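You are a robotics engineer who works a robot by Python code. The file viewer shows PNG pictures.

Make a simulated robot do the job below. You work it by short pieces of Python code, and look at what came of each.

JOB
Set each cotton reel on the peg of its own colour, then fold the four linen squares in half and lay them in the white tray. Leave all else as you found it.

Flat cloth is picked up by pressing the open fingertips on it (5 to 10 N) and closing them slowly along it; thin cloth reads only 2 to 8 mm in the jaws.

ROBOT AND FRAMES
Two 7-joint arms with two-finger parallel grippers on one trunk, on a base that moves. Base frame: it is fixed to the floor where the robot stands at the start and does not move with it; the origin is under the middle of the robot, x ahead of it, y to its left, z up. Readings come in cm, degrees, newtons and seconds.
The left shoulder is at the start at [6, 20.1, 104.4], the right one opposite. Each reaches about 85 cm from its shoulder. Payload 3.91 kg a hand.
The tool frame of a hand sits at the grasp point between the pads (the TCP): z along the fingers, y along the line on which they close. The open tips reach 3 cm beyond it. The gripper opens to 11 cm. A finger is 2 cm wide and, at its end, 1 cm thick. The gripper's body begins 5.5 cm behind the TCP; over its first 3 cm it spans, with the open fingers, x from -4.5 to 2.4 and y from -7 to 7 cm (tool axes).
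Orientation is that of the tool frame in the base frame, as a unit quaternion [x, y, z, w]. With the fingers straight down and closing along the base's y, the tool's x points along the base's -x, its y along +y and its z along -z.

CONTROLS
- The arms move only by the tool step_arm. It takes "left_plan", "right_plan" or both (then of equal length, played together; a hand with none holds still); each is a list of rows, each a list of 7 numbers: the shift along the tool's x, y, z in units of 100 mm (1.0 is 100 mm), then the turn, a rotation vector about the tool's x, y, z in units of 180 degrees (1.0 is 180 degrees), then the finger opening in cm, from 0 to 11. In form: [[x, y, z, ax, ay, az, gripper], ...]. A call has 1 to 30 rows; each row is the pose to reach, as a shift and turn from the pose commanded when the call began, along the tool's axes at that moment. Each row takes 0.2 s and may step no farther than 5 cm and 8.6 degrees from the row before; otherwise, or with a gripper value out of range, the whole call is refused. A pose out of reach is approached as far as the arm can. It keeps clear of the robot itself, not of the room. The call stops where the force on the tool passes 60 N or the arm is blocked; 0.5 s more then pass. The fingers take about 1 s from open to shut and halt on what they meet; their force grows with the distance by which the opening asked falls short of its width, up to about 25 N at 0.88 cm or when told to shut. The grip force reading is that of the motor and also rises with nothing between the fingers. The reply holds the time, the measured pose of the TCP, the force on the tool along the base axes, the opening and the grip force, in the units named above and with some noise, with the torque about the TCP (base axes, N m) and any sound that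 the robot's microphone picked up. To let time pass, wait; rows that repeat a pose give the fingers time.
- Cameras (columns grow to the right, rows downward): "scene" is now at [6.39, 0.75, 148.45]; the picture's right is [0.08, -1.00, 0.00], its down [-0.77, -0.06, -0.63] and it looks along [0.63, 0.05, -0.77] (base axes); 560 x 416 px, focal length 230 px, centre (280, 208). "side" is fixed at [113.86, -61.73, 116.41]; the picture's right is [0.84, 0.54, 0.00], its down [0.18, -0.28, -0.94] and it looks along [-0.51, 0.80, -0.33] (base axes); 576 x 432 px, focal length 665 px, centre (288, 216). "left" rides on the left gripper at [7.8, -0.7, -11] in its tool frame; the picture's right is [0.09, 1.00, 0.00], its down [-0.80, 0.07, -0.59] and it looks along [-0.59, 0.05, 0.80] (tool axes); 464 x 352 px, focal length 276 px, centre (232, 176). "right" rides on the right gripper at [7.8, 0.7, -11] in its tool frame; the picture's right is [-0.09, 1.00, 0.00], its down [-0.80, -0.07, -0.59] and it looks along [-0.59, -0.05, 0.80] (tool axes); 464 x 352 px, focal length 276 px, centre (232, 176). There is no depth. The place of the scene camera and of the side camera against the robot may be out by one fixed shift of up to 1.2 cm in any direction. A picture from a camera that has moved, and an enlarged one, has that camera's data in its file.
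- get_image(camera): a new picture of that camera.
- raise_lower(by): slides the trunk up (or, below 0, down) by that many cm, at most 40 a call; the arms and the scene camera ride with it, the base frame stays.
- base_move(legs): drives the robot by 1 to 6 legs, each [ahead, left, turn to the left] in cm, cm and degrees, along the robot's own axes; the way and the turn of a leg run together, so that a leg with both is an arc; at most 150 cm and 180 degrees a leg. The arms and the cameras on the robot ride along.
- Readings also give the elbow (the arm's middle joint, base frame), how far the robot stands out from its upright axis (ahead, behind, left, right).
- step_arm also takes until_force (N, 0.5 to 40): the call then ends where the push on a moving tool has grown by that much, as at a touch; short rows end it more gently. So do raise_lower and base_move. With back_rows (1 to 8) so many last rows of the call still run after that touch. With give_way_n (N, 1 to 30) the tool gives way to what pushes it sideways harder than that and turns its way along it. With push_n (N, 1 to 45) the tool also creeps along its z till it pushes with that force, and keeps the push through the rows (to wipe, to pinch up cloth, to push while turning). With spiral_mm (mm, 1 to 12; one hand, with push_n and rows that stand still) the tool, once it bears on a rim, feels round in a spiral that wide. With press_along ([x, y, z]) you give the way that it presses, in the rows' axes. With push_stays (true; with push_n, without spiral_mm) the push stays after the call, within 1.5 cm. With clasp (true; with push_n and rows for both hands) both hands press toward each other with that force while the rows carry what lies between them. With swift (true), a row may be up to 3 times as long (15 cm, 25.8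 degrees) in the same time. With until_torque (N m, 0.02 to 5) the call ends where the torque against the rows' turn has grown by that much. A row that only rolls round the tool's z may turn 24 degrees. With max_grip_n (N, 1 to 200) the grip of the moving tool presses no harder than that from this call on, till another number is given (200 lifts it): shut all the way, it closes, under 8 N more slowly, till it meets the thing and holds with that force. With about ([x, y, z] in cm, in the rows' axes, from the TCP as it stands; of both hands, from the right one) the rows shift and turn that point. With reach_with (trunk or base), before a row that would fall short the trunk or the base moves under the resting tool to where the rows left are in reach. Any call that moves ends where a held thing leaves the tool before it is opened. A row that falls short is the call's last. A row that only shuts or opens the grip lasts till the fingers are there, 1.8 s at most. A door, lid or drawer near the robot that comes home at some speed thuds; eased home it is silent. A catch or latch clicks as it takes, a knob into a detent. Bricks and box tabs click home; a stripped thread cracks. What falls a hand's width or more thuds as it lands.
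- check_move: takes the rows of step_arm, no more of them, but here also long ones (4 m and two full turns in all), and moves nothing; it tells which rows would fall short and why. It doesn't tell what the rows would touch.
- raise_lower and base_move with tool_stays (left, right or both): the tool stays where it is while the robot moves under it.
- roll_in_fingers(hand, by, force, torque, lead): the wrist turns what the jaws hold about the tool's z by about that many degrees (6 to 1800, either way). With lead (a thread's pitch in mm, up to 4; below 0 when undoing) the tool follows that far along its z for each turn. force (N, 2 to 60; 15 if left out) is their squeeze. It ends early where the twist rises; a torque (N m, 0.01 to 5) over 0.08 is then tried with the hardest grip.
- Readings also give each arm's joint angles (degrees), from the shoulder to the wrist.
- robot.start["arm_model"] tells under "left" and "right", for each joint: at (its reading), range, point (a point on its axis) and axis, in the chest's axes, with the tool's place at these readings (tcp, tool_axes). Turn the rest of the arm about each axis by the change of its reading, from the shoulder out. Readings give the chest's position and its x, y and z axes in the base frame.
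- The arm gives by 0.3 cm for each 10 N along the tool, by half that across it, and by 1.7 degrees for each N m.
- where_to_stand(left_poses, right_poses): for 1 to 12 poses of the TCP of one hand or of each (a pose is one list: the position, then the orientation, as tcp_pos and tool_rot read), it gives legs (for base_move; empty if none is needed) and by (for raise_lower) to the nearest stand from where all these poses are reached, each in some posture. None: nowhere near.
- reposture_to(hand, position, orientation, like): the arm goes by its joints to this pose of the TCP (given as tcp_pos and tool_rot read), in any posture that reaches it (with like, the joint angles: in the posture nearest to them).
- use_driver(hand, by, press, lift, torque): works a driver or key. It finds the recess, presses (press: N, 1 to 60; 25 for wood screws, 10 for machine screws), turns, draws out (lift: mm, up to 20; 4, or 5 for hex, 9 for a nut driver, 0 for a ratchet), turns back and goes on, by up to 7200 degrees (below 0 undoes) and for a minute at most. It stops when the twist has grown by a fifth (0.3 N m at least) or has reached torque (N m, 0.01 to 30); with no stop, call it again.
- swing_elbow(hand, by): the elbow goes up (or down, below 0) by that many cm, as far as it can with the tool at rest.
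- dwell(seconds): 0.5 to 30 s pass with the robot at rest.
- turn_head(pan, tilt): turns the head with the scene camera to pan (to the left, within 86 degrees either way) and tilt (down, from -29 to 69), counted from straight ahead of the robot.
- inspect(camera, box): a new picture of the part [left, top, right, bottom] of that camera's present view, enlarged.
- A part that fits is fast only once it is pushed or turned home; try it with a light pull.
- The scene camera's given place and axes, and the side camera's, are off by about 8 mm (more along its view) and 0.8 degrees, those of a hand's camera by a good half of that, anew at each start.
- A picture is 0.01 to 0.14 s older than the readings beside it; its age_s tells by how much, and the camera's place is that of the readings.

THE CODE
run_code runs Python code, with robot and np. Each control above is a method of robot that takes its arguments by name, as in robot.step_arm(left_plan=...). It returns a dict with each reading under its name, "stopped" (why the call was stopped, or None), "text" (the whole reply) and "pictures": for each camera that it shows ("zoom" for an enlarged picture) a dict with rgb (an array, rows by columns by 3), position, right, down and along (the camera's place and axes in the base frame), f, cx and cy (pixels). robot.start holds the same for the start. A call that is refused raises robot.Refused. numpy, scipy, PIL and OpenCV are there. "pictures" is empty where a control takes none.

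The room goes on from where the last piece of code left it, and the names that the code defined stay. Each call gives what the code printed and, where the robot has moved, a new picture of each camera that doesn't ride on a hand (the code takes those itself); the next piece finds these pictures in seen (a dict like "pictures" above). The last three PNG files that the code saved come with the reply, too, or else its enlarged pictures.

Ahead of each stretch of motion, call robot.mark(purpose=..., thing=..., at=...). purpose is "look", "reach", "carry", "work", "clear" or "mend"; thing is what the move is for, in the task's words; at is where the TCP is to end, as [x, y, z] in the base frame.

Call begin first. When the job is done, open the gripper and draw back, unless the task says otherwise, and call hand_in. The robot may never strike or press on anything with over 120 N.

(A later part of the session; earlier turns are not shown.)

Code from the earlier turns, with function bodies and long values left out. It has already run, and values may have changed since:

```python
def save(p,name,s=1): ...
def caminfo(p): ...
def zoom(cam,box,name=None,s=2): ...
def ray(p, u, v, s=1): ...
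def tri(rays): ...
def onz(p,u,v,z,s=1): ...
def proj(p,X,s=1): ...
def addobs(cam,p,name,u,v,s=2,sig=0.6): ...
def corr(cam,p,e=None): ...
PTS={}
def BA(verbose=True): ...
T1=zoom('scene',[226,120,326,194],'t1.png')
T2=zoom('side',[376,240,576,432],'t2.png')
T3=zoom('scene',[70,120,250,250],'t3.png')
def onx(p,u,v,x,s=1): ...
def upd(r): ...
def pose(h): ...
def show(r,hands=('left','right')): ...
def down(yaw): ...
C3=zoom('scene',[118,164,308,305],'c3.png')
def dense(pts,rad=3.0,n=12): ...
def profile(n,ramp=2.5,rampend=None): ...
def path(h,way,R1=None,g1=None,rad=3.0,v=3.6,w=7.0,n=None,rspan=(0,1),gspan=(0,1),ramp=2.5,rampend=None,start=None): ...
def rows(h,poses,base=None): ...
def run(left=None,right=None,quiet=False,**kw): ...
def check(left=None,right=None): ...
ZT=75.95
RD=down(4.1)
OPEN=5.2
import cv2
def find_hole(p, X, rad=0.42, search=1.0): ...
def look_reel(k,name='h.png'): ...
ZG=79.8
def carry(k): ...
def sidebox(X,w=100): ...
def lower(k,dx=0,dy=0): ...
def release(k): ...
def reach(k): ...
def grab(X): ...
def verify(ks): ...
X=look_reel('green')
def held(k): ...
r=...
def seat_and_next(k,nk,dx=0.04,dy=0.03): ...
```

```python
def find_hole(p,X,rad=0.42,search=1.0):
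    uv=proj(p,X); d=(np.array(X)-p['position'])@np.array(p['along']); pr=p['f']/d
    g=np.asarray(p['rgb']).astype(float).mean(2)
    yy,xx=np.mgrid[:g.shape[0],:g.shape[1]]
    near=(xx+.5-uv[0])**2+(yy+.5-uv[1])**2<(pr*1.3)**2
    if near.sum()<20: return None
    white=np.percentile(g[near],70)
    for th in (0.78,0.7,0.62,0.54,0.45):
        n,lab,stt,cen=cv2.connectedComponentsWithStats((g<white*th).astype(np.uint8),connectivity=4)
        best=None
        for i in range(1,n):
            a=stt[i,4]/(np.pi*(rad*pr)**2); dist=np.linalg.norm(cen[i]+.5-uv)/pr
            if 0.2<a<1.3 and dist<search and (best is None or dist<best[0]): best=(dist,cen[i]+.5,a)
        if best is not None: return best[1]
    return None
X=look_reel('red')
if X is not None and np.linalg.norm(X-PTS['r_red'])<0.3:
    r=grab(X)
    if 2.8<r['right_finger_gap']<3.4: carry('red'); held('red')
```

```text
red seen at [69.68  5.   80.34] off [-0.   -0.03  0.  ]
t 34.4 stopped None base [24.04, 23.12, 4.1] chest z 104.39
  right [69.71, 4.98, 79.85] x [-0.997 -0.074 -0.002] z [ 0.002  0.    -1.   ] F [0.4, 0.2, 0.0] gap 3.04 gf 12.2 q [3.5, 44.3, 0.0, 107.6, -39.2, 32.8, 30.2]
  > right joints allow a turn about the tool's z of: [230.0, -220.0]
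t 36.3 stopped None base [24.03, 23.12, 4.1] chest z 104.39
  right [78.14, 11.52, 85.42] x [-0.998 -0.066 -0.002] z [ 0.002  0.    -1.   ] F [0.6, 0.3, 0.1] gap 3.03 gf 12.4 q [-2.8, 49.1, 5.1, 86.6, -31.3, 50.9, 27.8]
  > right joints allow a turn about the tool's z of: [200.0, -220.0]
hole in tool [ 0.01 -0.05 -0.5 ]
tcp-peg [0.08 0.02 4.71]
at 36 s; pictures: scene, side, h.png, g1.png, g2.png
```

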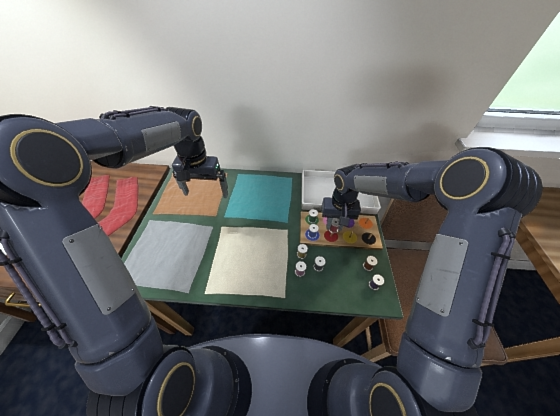

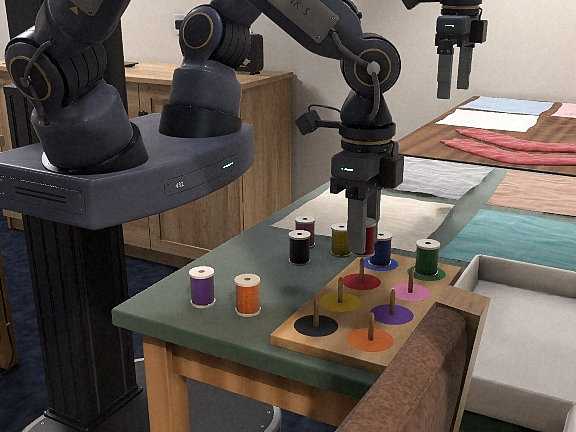

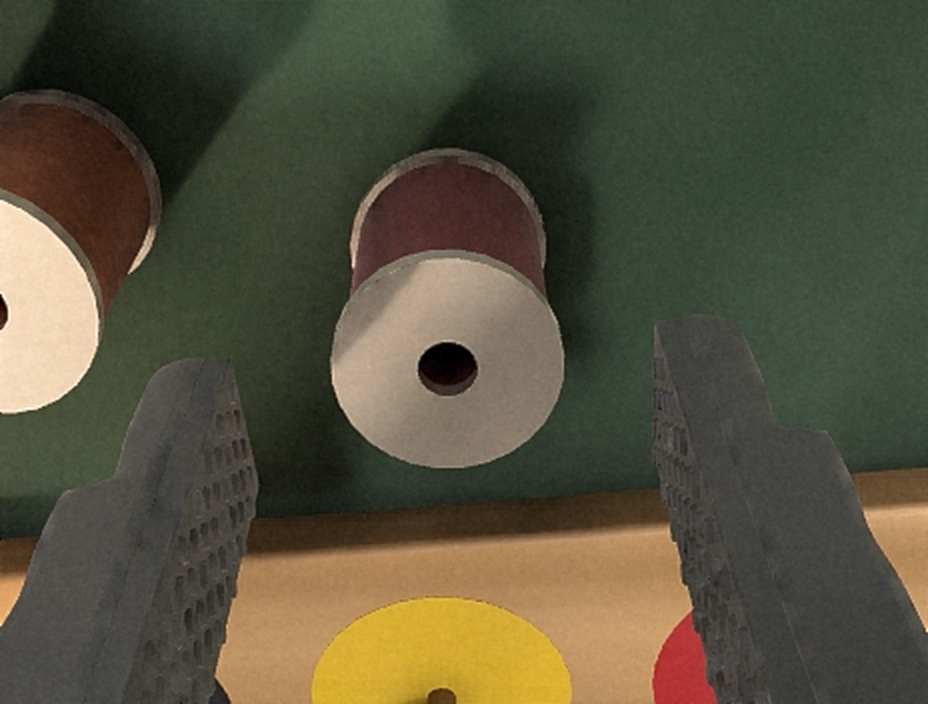

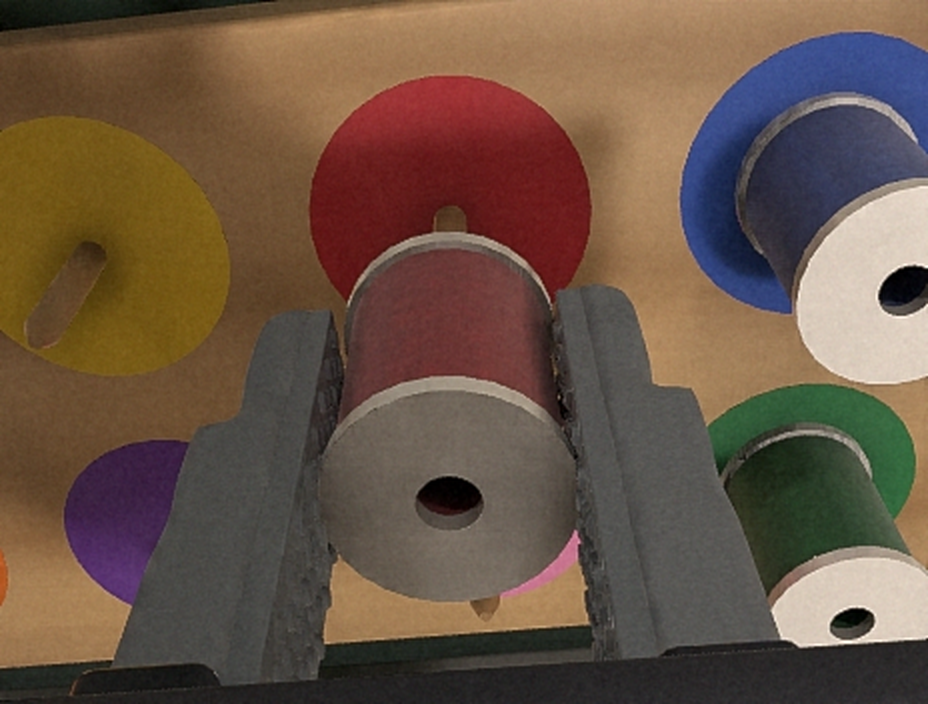

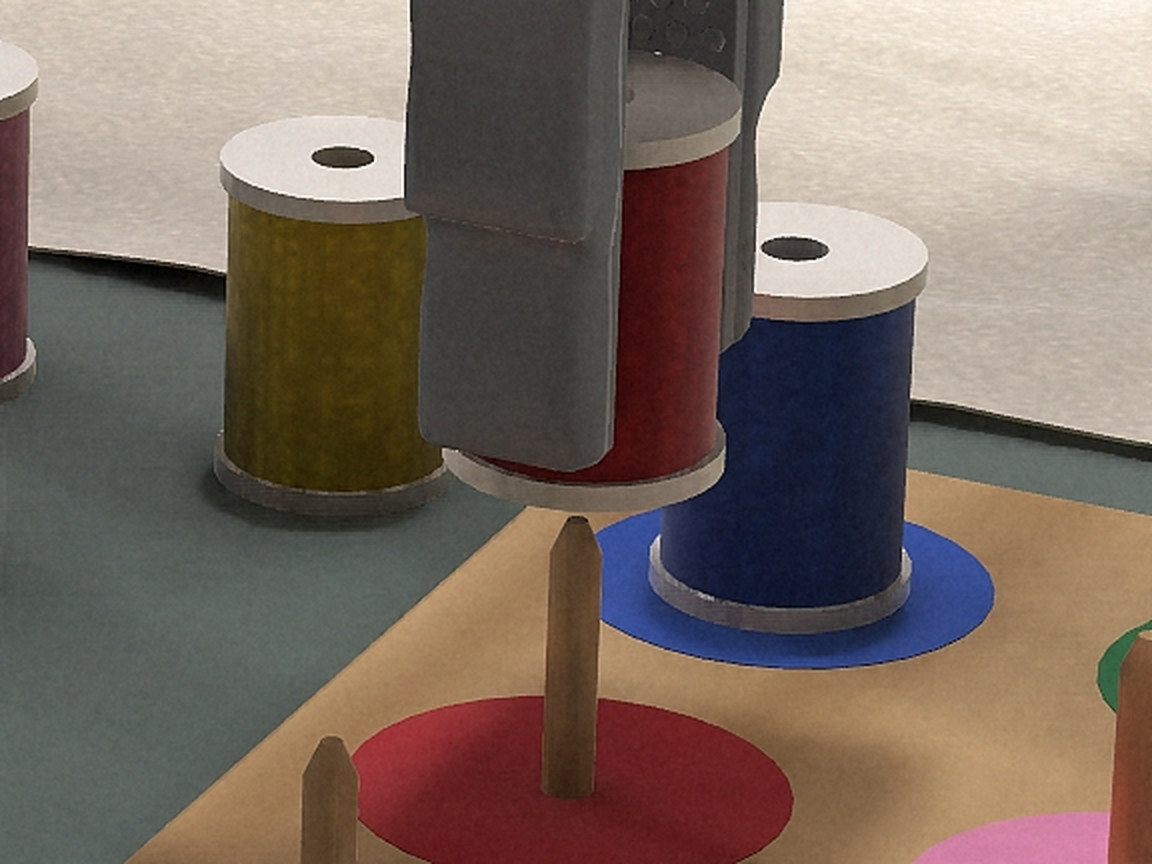

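```python
def look_reel(k,name=None):
    p=zoom('right',[130,50,340,209]); c=corr('right',p); uv=find_hole(c,PTS['r_'+k])
    if uv is None: print('NOT FOUND',k); save(p,'h.png',2); return None
    X=onz(c,*uv,PTS['r_'+k][2]); print(k,'seen at',X.round(2),'off',(X-PTS['r_'+k]).round(2)); return X
seat_and_next('red','pink',0.0,0.02)
```

```text
t 39.1 stopped stopped in row 10 (right hand): the force on the tool changed by as much as was asked; the commanded pose now lies on the row's line, as far along as the tool got base [24.04, 23.12, 4.1] chest z 104.39
  right [77.97, 11.52, 81.24] x [-0.997 -0.076 -0.002] z [ 0.002  0.    -1.   ] F [0.4, 0.1, 0.0] gap 3.03 gf 12.5 q [-2.2, 53.7, 3.5, 86.9, -32.8, 45.7, 28.4]
  > right joints allow a turn about the tool's z of: [200.0, -220.0]
  > stopped in row 10 (right hand): the force on the tool changed by as much as was asked; the commanded pose now lies on the row's line, as far along as the tool got
pink [0.3 0.1]; 
t 42.4 stopped None base [24.04, 23.12, 4.1] chest z 104.39
  right [63.15, 21.45, 84.6] x [-0.997 -0.074  0.008] z [-0.008  0.004 -1.   ] F [0.1, 0.3, 0.5] gap 5.23 gf 0.0 q [-22.9, 44.8, 1.9, 111.7, -33.1, 37.0, 53.1]
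  > right joints allow a turn about the tool's z of: [200.0, -250.0]
pink seen at [63.21 21.36 80.34] off [ 0.   -0.02  0.  ]
t 45.8 stopped None base [24.04, 23.12, 4.1] chest z 104.42
  right [63.28, 21.34, 79.8] x [-0.998 -0.064  0.   ] z [ 0.    -0.002 -1.   ] F [0.4, 0.6, -0.1] gap 3.12 gf 12.1 q [-22.8, 52.2, -1.0, 111.3, -38.0, 29.8, 57.7]
  > right joints allow a turn about the tool's z of: [200.0, -250.0]
t 48.6 stopped None base [24.03, 23.12, 4.1] chest z 104.43
  right [84.85, 12.05, 85.52] x [-0.997 -0.074 -0.006] z [ 0.006  0.    -1.   ] F [0.2, 0.1, 0.0] gap 3.11 gf 12.6 q [-2.9, 57.8, 4.9, 67.8, -28.3, 59.4, 20.9]
  > right joints allow a turn about the tool's z of: [190.0, -210.0]
hole in tool [ 0.04 -0.05 -0.5 ]
tcp-peg [0.02 0.03 4.81]
at 49 s; pictures: scene, side, g1.png, g2.png
```

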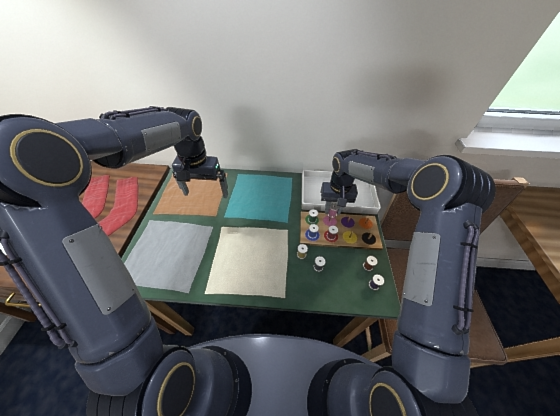

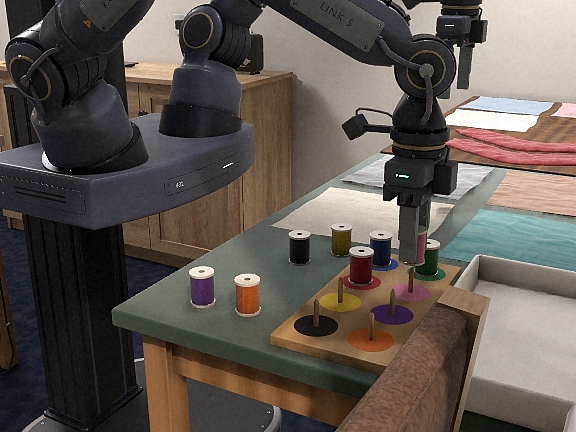

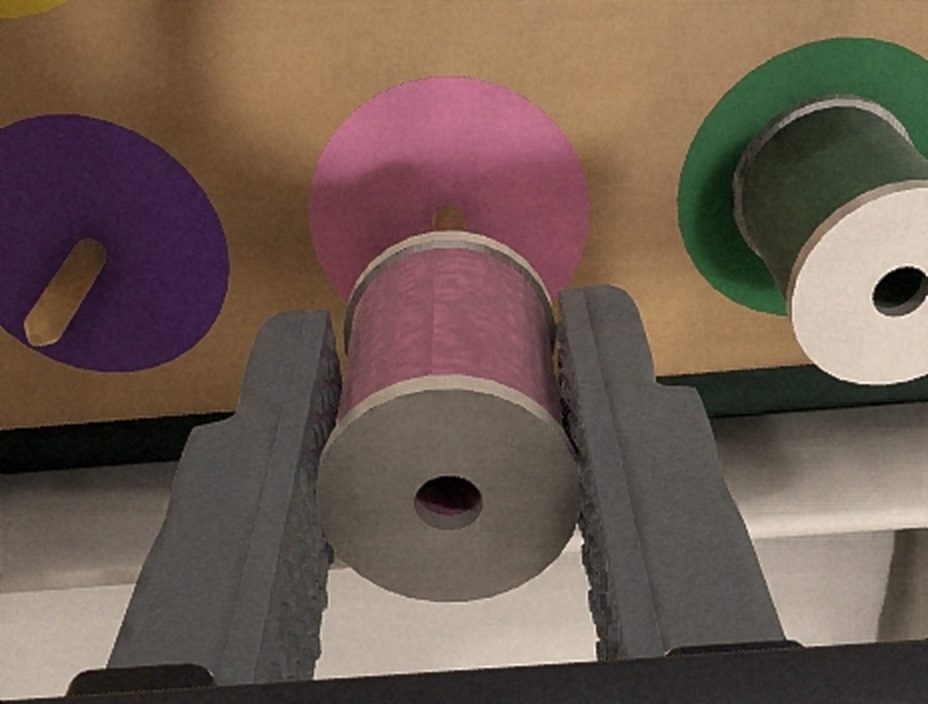

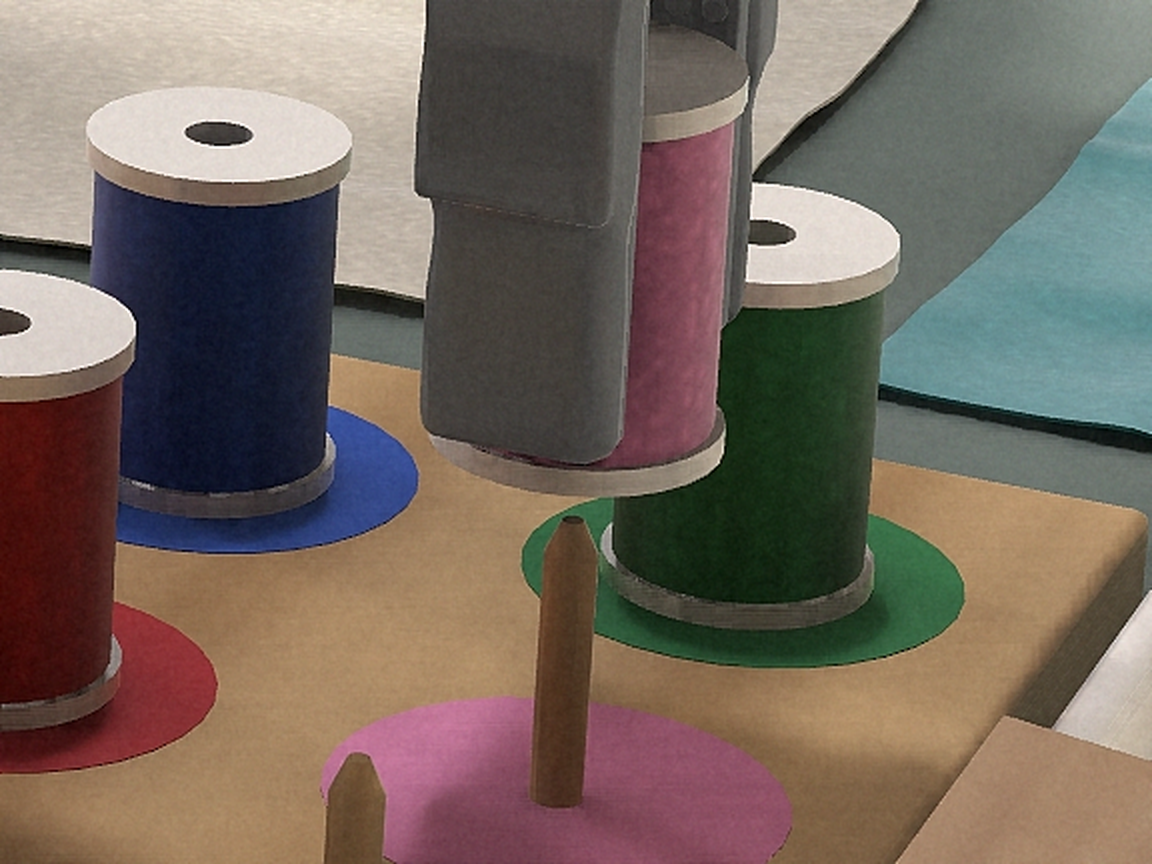

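```python
seat_and_next('pink','yellow',0.02,0.03)
```

```text
t 50.9 stopped None base [24.04, 23.12, 4.1] chest z 104.37
  right [84.84, 12.07, 81.17] x [-0.997 -0.074  0.004] z [-0.004 -0.    -1.   ] F [-0.4, -0.3, 2.3] gap 3.11 gf 12.6 q [-1.2, 62.4, 5.3, 67.1, -30.2, 56.0, 21.7]
  > right joints allow a turn about the tool's z of: [190.0, -210.0]
yellow [0.2 0.2]; 
t 54.1 stopped None base [24.04, 23.12, 4.1] chest z 104.46
  right [69.65, 21.45, 84.53] x [-0.997 -0.074  0.004] z [-0.004 -0.002 -1.   ] F [0.5, 0.4, -0.1] gap 5.21 gf 0.0 q [-17.5, 49.6, 3.9, 98.9, -32.4, 43.7, 46.0]
  > right joints allow a turn about the tool's z of: [200.0, -240.0]
yellow seen at [69.64 21.38 80.35] off [-0.02 -0.03  0.  ]
t 57.2 stopped None base [24.04, 23.12, 4.1] chest z 104.45
  right [69.66, 21.37, 79.78] x [-0.998 -0.066 -0.004] z [ 0.004  0.004 -1.   ] F [0.5, -0.4, 2.1] gap 2.99 gf 12.4 q [-17.3, 55.6, 1.0, 98.9, -34.5, 36.7, 47.9]
  > right joints allow a turn about the tool's z of: [200.0, -240.0]
t 59.9 stopped None base [24.04, 23.12, 4.1] chest z 104.36
  right [78.62, 4.72, 85.39] x [-0.998 -0.068  0.   ] z [ 0.    -0.006 -1.   ] F [0.2, 0.3, 0.1] gap 2.98 gf 12.0 q [4.0, 46.1, 3.9, 87.0, -30.6, 50.6, 19.1]
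  > right joints allow a turn about the tool's z of: [210.0, -210.0]
hole in tool [-0.   -0.06 -0.5 ]
tcp-peg [ 0.06 -0.03  4.68]
at 60 s; pictures: scene, side, g1.png, g2.png
```

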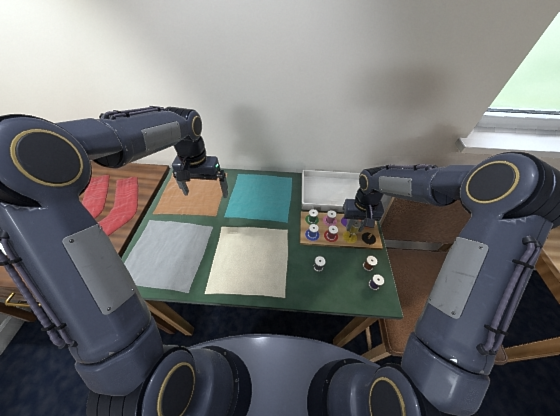

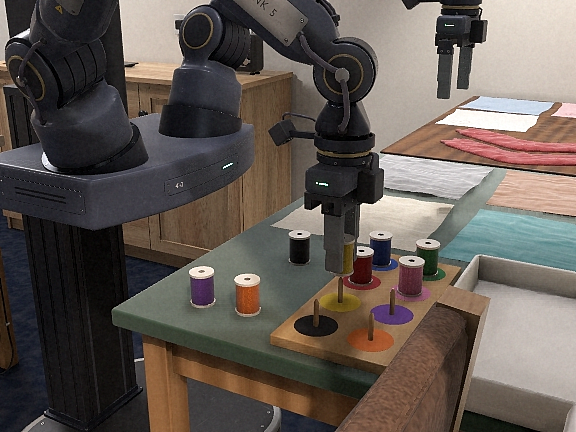

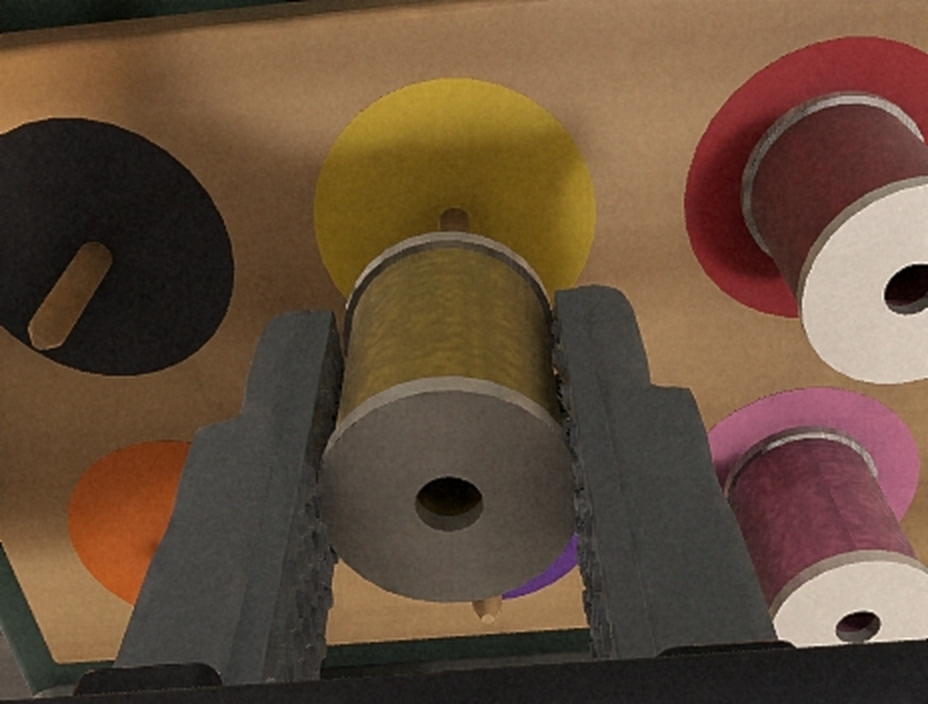

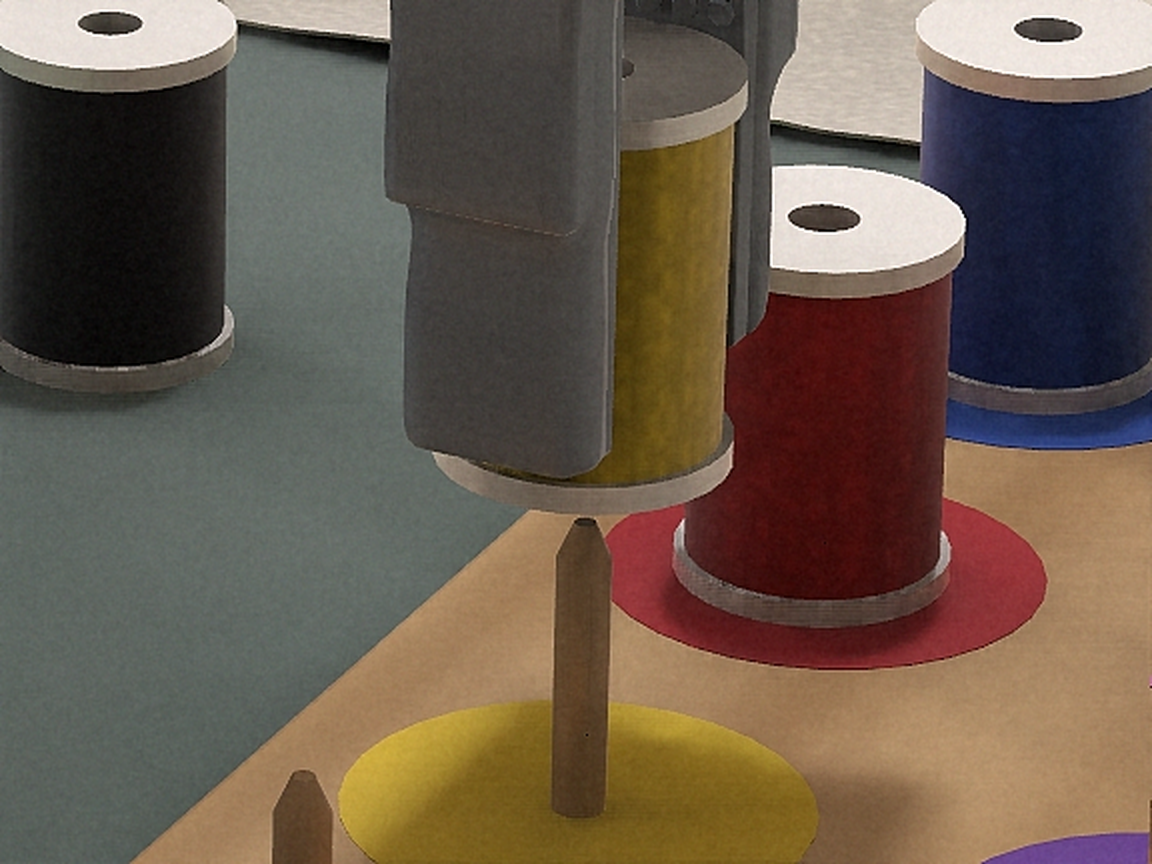

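```python
seat_and_next('yellow','purple',0.02,0.04)
```

```text
t 62.2 stopped None base [24.04, 23.12, 4.1] chest z 104.37
  right [78.62, 4.81, 81.18] x [-0.997 -0.076 -0.   ] z [-0.     0.004 -1.   ] F [0.0, 0.5, 1.5] gap 2.98 gf 12.2 q [5.1, 50.9, 2.8, 86.8, -31.6, 45.6, 19.1]
  > right joints allow a turn about the tool's z of: [210.0, -210.0]
purple [0.2 0.1]; 
t 65.5 stopped None base [24.04, 23.12, 4.1] chest z 104.35
  right [62.32, -2.51, 84.39] x [-0.997 -0.076  0.002] z [-0.002  0.004 -1.   ] F [0.3, 0.2, 0.2] gap 5.17 gf 0.1 q [12.3, 26.9, -1.6, 122.2, -37.4, 31.5, 18.0]
  > right joints allow a turn about the tool's z of: [250.0, -210.0]
purple seen at [62.39 -2.53 80.35] off [ 0.   -0.03  0.  ]
t 68.6 stopped None base [24.04, 23.12, 4.1] chest z 104.35
  right [62.39, -2.57, 79.9] x [-0.998 -0.068 -0.008] z [ 0.008 -0.002 -1.   ] F [0.3, -0.2, 1.7] gap 3.09 gf 12.9 q [10.4, 34.9, -7.1, 122.0, -42.9, 22.6, 23.7]
  > right joints allow a turn about the tool's z of: [250.0, -220.0]
t 71.4 stopped None base [24.03, 23.12, 4.1] chest z 104.35
  right [85.43, 5.32, 85.24] x [-0.998 -0.068  0.004] z [-0.004 -0.002 -1.   ] F [0.4, 0.0, 0.1] gap 3.09 gf 11.8 q [3.9, 55.7, 5.1, 67.5, -28.5, 59.9, 14.1]
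  > right joints allow a turn about the tool's z of: [200.0, -200.0]
hole in tool [ 0.1  -0.06 -0.5 ]
tcp-peg [0.09 0.06 4.53]
at 71 s; pictures: scene, side, g1.png, g2.png
```

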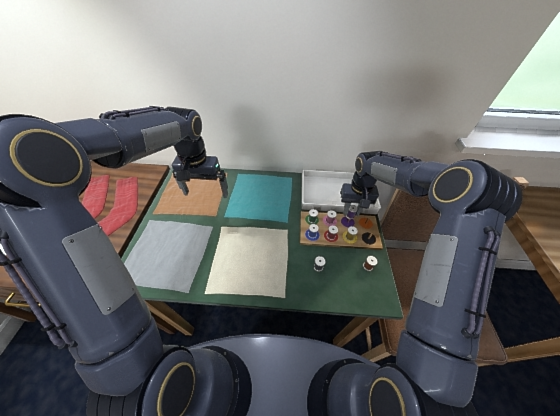

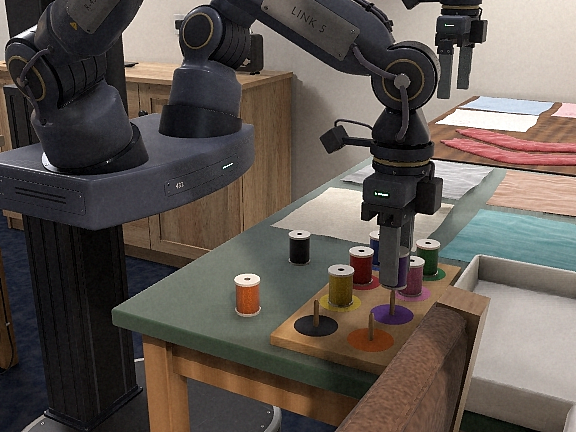

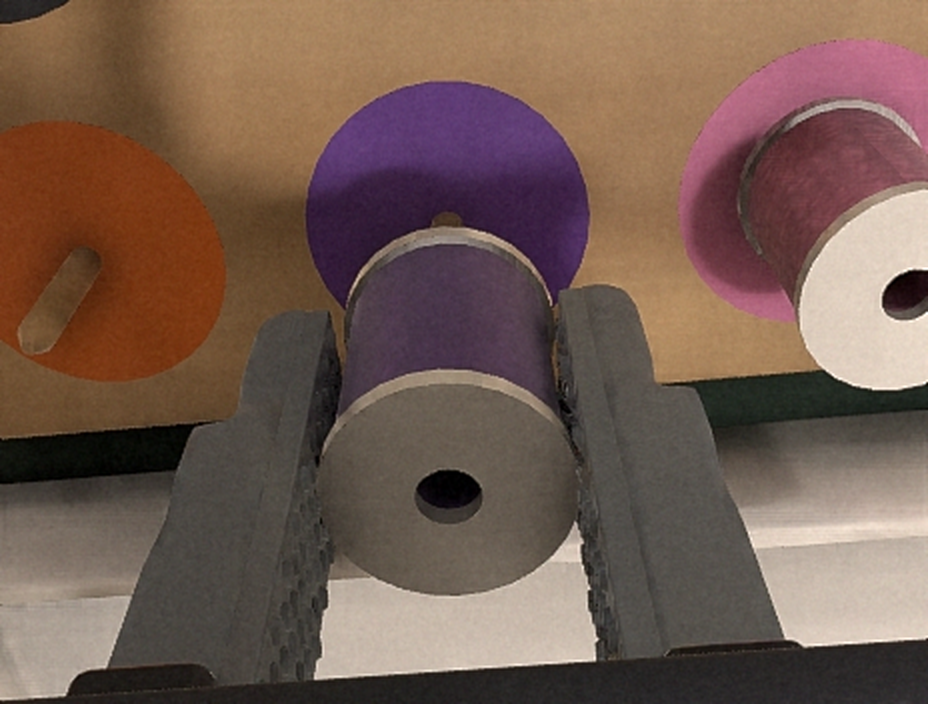

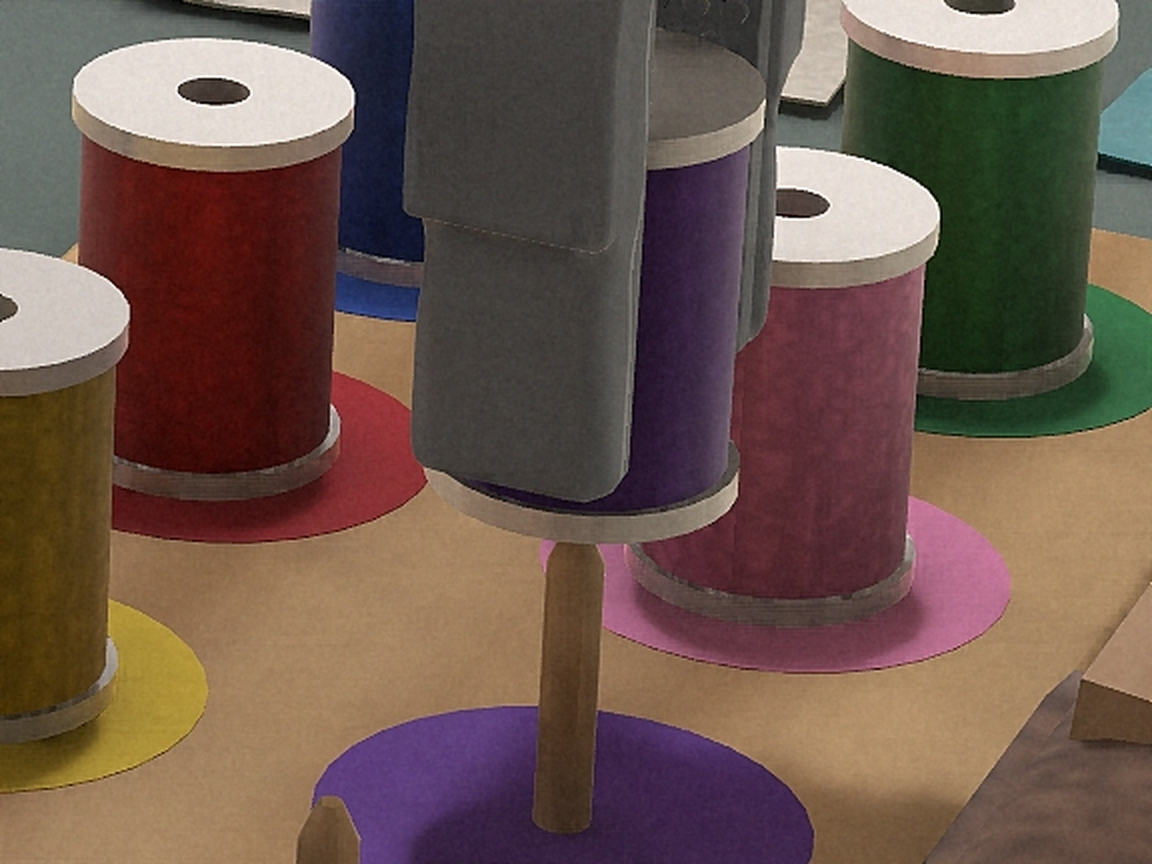

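```python
seat_and_next('purple','black',0.07,0.03)
```

```text
t 73.6 stopped None base [24.04, 23.12, 4.1] chest z 104.35
  right [85.35, 5.3, 81.28] x [-0.997 -0.074 -0.002] z [ 0.002 -0.002 -1.   ] F [0.1, 0.5, 2.5] gap 3.09 gf 11.9 q [4.9, 59.4, 4.2, 67.9, -29.3, 55.2, 14.3]
  > right joints allow a turn about the tool's z of: [200.0, -200.0]
black [0.1 0.2]; 
t 77.1 stopped None base [24.04, 23.12, 4.1] chest z 104.37
  right [65.83, 15.42, 84.48] x [-0.997 -0.074  0.   ] z [ 0.    -0.002 -1.   ] F [0.6, 0.2, 0.3] gap 5.2 gf 0.0 q [-13.9, 41.5, 1.1, 112.0, -35.1, 37.0, 44.7]
  > right joints allow a turn about the tool's z of: [210.0, -240.0]
black seen at [65.9  15.4  80.34] off [-0.02 -0.02  0.  ]
t 80.1 stopped None base [24.04, 23.12, 4.1] chest z 104.37
  right [65.95, 15.38, 79.81] x [-0.998 -0.066 -0.   ] z [-0.     0.002 -1.   ] F [0.6, 0.0, 2.0] gap 3.09 gf 11.9 q [-14.0, 48.7, -2.3, 111.3, -37.7, 29.8, 47.0]
  > right joints allow a turn about the tool's z of: [210.0, -240.0]
t 82.8 stopped None base [24.04, 23.12, 4.1] chest z 104.34
  right [79.1, -2.05, 85.4] x [-0.997 -0.076 -0.004] z [ 0.004 -0.002 -1.   ] F [0.3, 0.4, -0.1] gap 3.09 gf 11.6 q [11.5, 44.1, 3.7, 85.2, -29.4, 51.0, 9.3]
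  > right joints allow a turn about the tool's z of: [220.0, -200.0]
hole in tool [ 0.05 -0.05 -0.5 ]
tcp-peg [ 0.03 -0.    4.7 ]
at 83 s; pictures: scene, side, g1.png, g2.png
```

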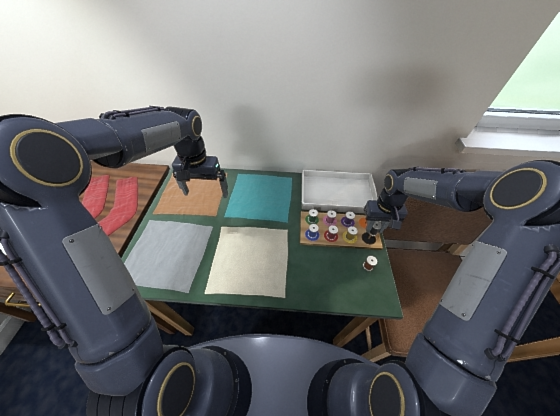

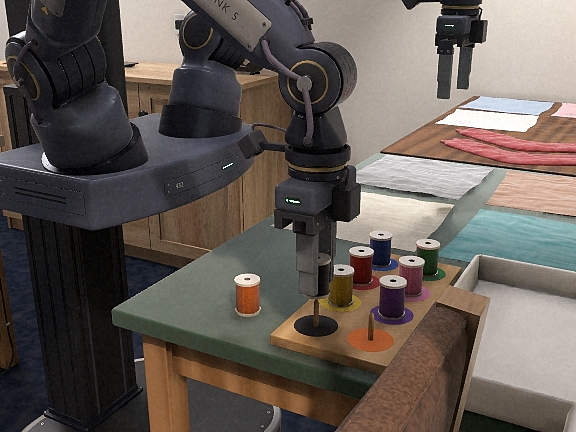

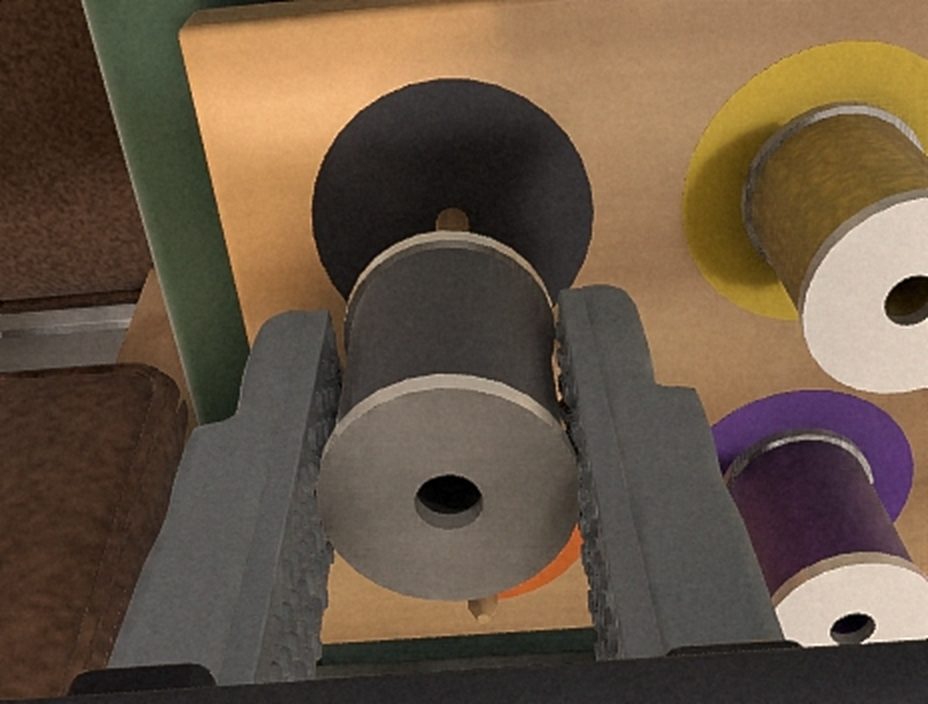

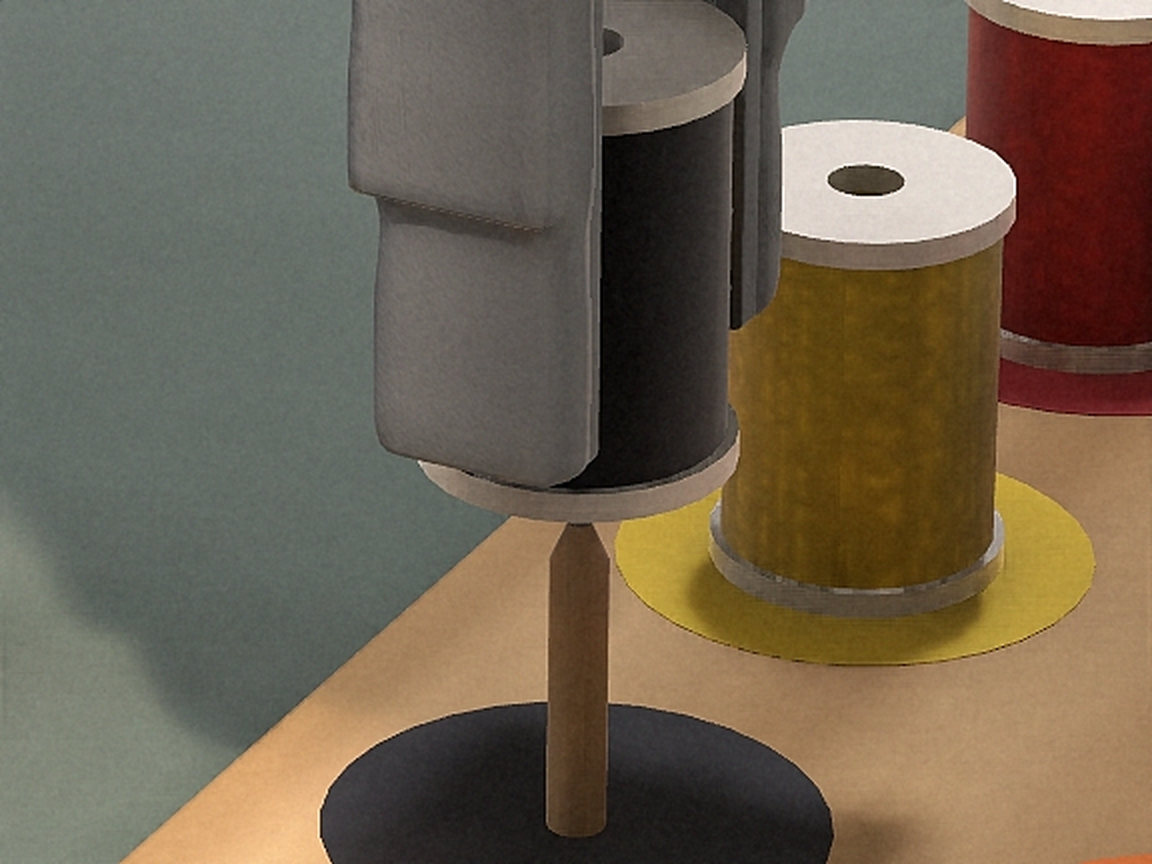

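```python
seat_and_next('black','orange',0.03,0.04)
```

```text
t 85.1 stopped None base [24.04, 23.12, 4.1] chest z 104.34
  right [79.14, -2.01, 81.21] x [-0.998 -0.068 -0.004] z [ 0.004  0.006 -1.   ] F [0.8, 0.6, 3.3] gap 3.09 gf 12.3 q [12.6, 48.9, 2.5, 84.8, -30.1, 46.1, 10.0]
  > right joints allow a turn about the tool's z of: [220.0, -200.0]
orange [0.2 0.1]; 
t 88.0 stopped None base [24.04, 23.12, 4.1] chest z 104.41
  right [68.56, -1.18, 84.4] x [-0.997 -0.076 -0.006] z [ 0.006 -0.004 -1.   ] F [-0.1, 0.1, 0.0] gap 5.2 gf 0.0 q [10.5, 33.6, 0.7, 110.1, -34.8, 37.4, 17.7]
  > right joints allow a turn about the tool's z of: [240.0, -210.0]
orange seen at [68.63 -1.24 80.34] off [-0.01 -0.03  0.  ]
t 91.0 stopped None base [24.04, 23.12, 4.1] chest z 104.41
  right [68.63, -1.26, 79.79] x [-0.998 -0.068  0.006] z [-0.006  0.006 -1.   ] F [0.0, 0.2, 0.1] gap 3.03 gf 12.6 q [11.3, 40.7, -1.7, 109.0, -36.7, 31.4, 19.3]
  > right joints allow a turn about the tool's z of: [240.0, -210.0]
t 93.5 stopped None base [24.03, 23.12, 4.1] chest z 104.41
  right [85.84, -1.45, 85.56] x [-0.998 -0.068 -0.002] z [ 0.002 -0.002 -1.   ] F [0.0, 0.2, 0.4] gap 3.03 gf 12.2 q [10.0, 53.7, 4.1, 65.9, -27.0, 60.3, 5.9]
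  > right joints allow a turn about the tool's z of: [200.0, -190.0]
hole in tool [ 0.   -0.07 -0.5 ]
tcp-peg [-0.    0.07  4.84]
at 93 s; pictures: scene, side, g1.png, g2.png
```

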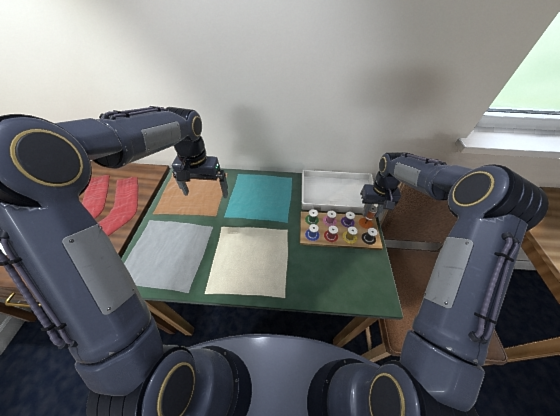

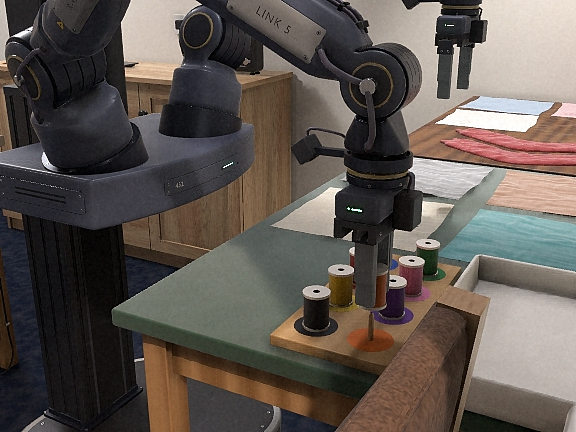

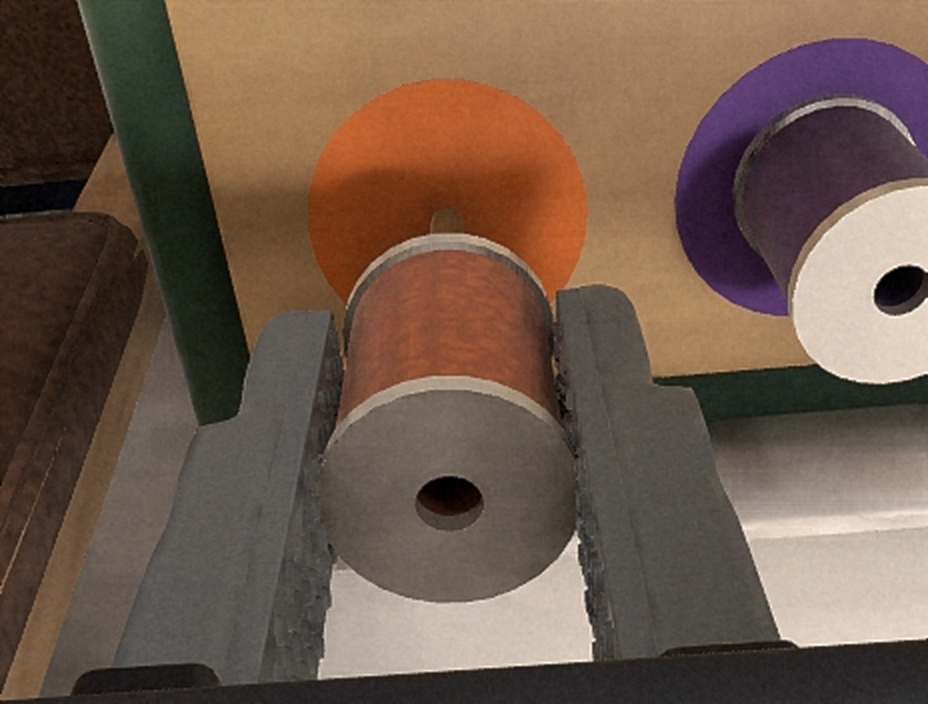

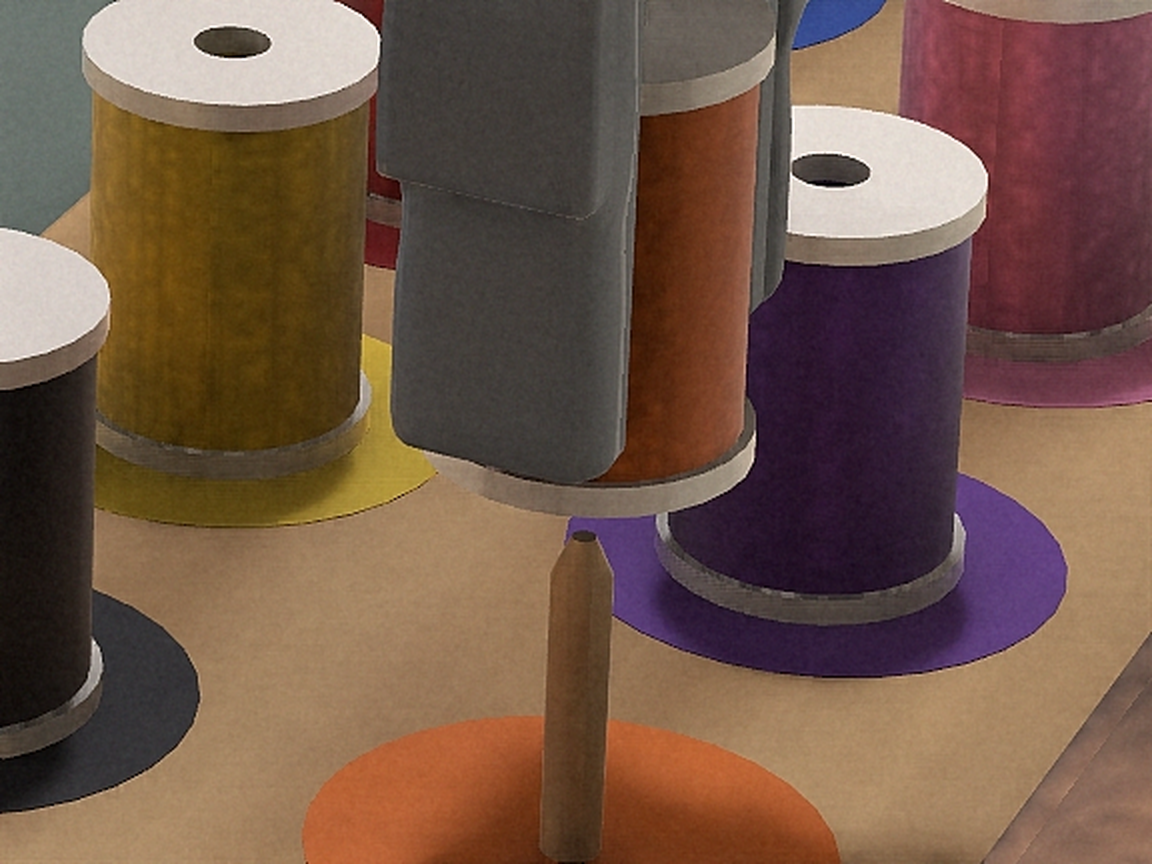

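```python
seat_and_next('orange',None,0.0,0.04)
E1=zoom('scene',[118,164,308,305],'e1.png'); cE1=corr('scene',E1)
cC3=corr('scene',C3); cT1=corr('scene',T1); cT2=corr('side',T2); cT3=corr('scene',T3)
CL={}
for n,cs in dict(cream=[(512,766),(986,790),(1000,388),(611,370)],grey=[(417,762),(561,371),(187,330)],orange=[(205,295),(580,309),(644,53)],teal=[(626,314),(1001,347),(1027,83),(708,59)]).items():
    CL[n]=np.array([onz(cC3,*c,ZT+.25,2)[:2] for c in cs]); print(n,CL[n].round(1).tolist())
X,e=tri([ray(cT1,203,443,2),ray(cT2,712,68,2)]);print('tray near-left rim',X,e); zr=X[2]
for uv in [(203,445),(925,455),(893,186),(245,180)]: print('rim',onz(cT1,*uv,zr,2).round(1))
X,e=tri([ray(cT1,1115,90,2),ray(cT2,768,262,2)]);print('chair post',X,e)
for uv in [(768,262),(583,204),(525,278),(720,343)]: print(onz(cT2,*uv,X[2],2).round(1))
print('table back',onz(cT1,10,218,ZT,2),onz(cC3,1080,45,ZT,2),onz(cC3,620,27,ZT,2))
cS=corr('scene',robot.get_image(camera='scene')['pictures']['scene']); 
E2=zoom('side',[0,100,300,432],'e2.png'); cE2=corr('side',E2)
E3=zoom('side',[266,140,576,290],'e3.png'); cE3=corr('side',E3)
```

```text
t 95.9 stopped None base [24.04, 23.12, 4.1] chest z 104.48
  right [85.83, -1.52, 81.19] x [-0.997 -0.076 -0.002] z [ 0.002 -0.002 -1.   ] F [0.4, 0.5, 2.3] gap 3.03 gf 12.6 q [12.1, 58.2, 5.0, 65.7, -29.4, 56.1, 6.5]
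  > right joints allow a turn about the tool's z of: [200.0, -190.0]
cream [[51.5, 49.9], [54.0, 25.1], [79.1, 27.5], [76.6, 52.4]]
grey [[51.0, 54.9], [76.1, 55.6], [75.4, 80.8]]
orange [[78.3, 81.0], [81.1, 56.0], [106.0, 59.0]]
teal [[81.1, 52.8], [82.3, 27.9], [107.4, 29.0], [106.1, 53.9]]
tray near-left rim [90.07302099 22.90659936 79.9093972 ] [0.11, 0.11]
rim [90.1 23.  79.9]
rim [92.2 -6.8 79.9]
rim [111.4  -5.4  79.9]
rim [109.1  24.4  79.9]
chair post [101.39312607 -13.16285741  91.51743904] [0.11, 0.11]
[101.4 -13.   91.5]
[ 97.8 -12.4  91.5]
[ 98.  -15.8  91.5]
[101.6 -16.4  91.5]
table back [110.78564111  36.40171374  75.95      ] [112.62167208  25.37099914  75.95      ] [108.91846926  61.92050413  75.95      ]
at 97 s; pictures: scene, side, e1.png, e2.png, e3.png
```

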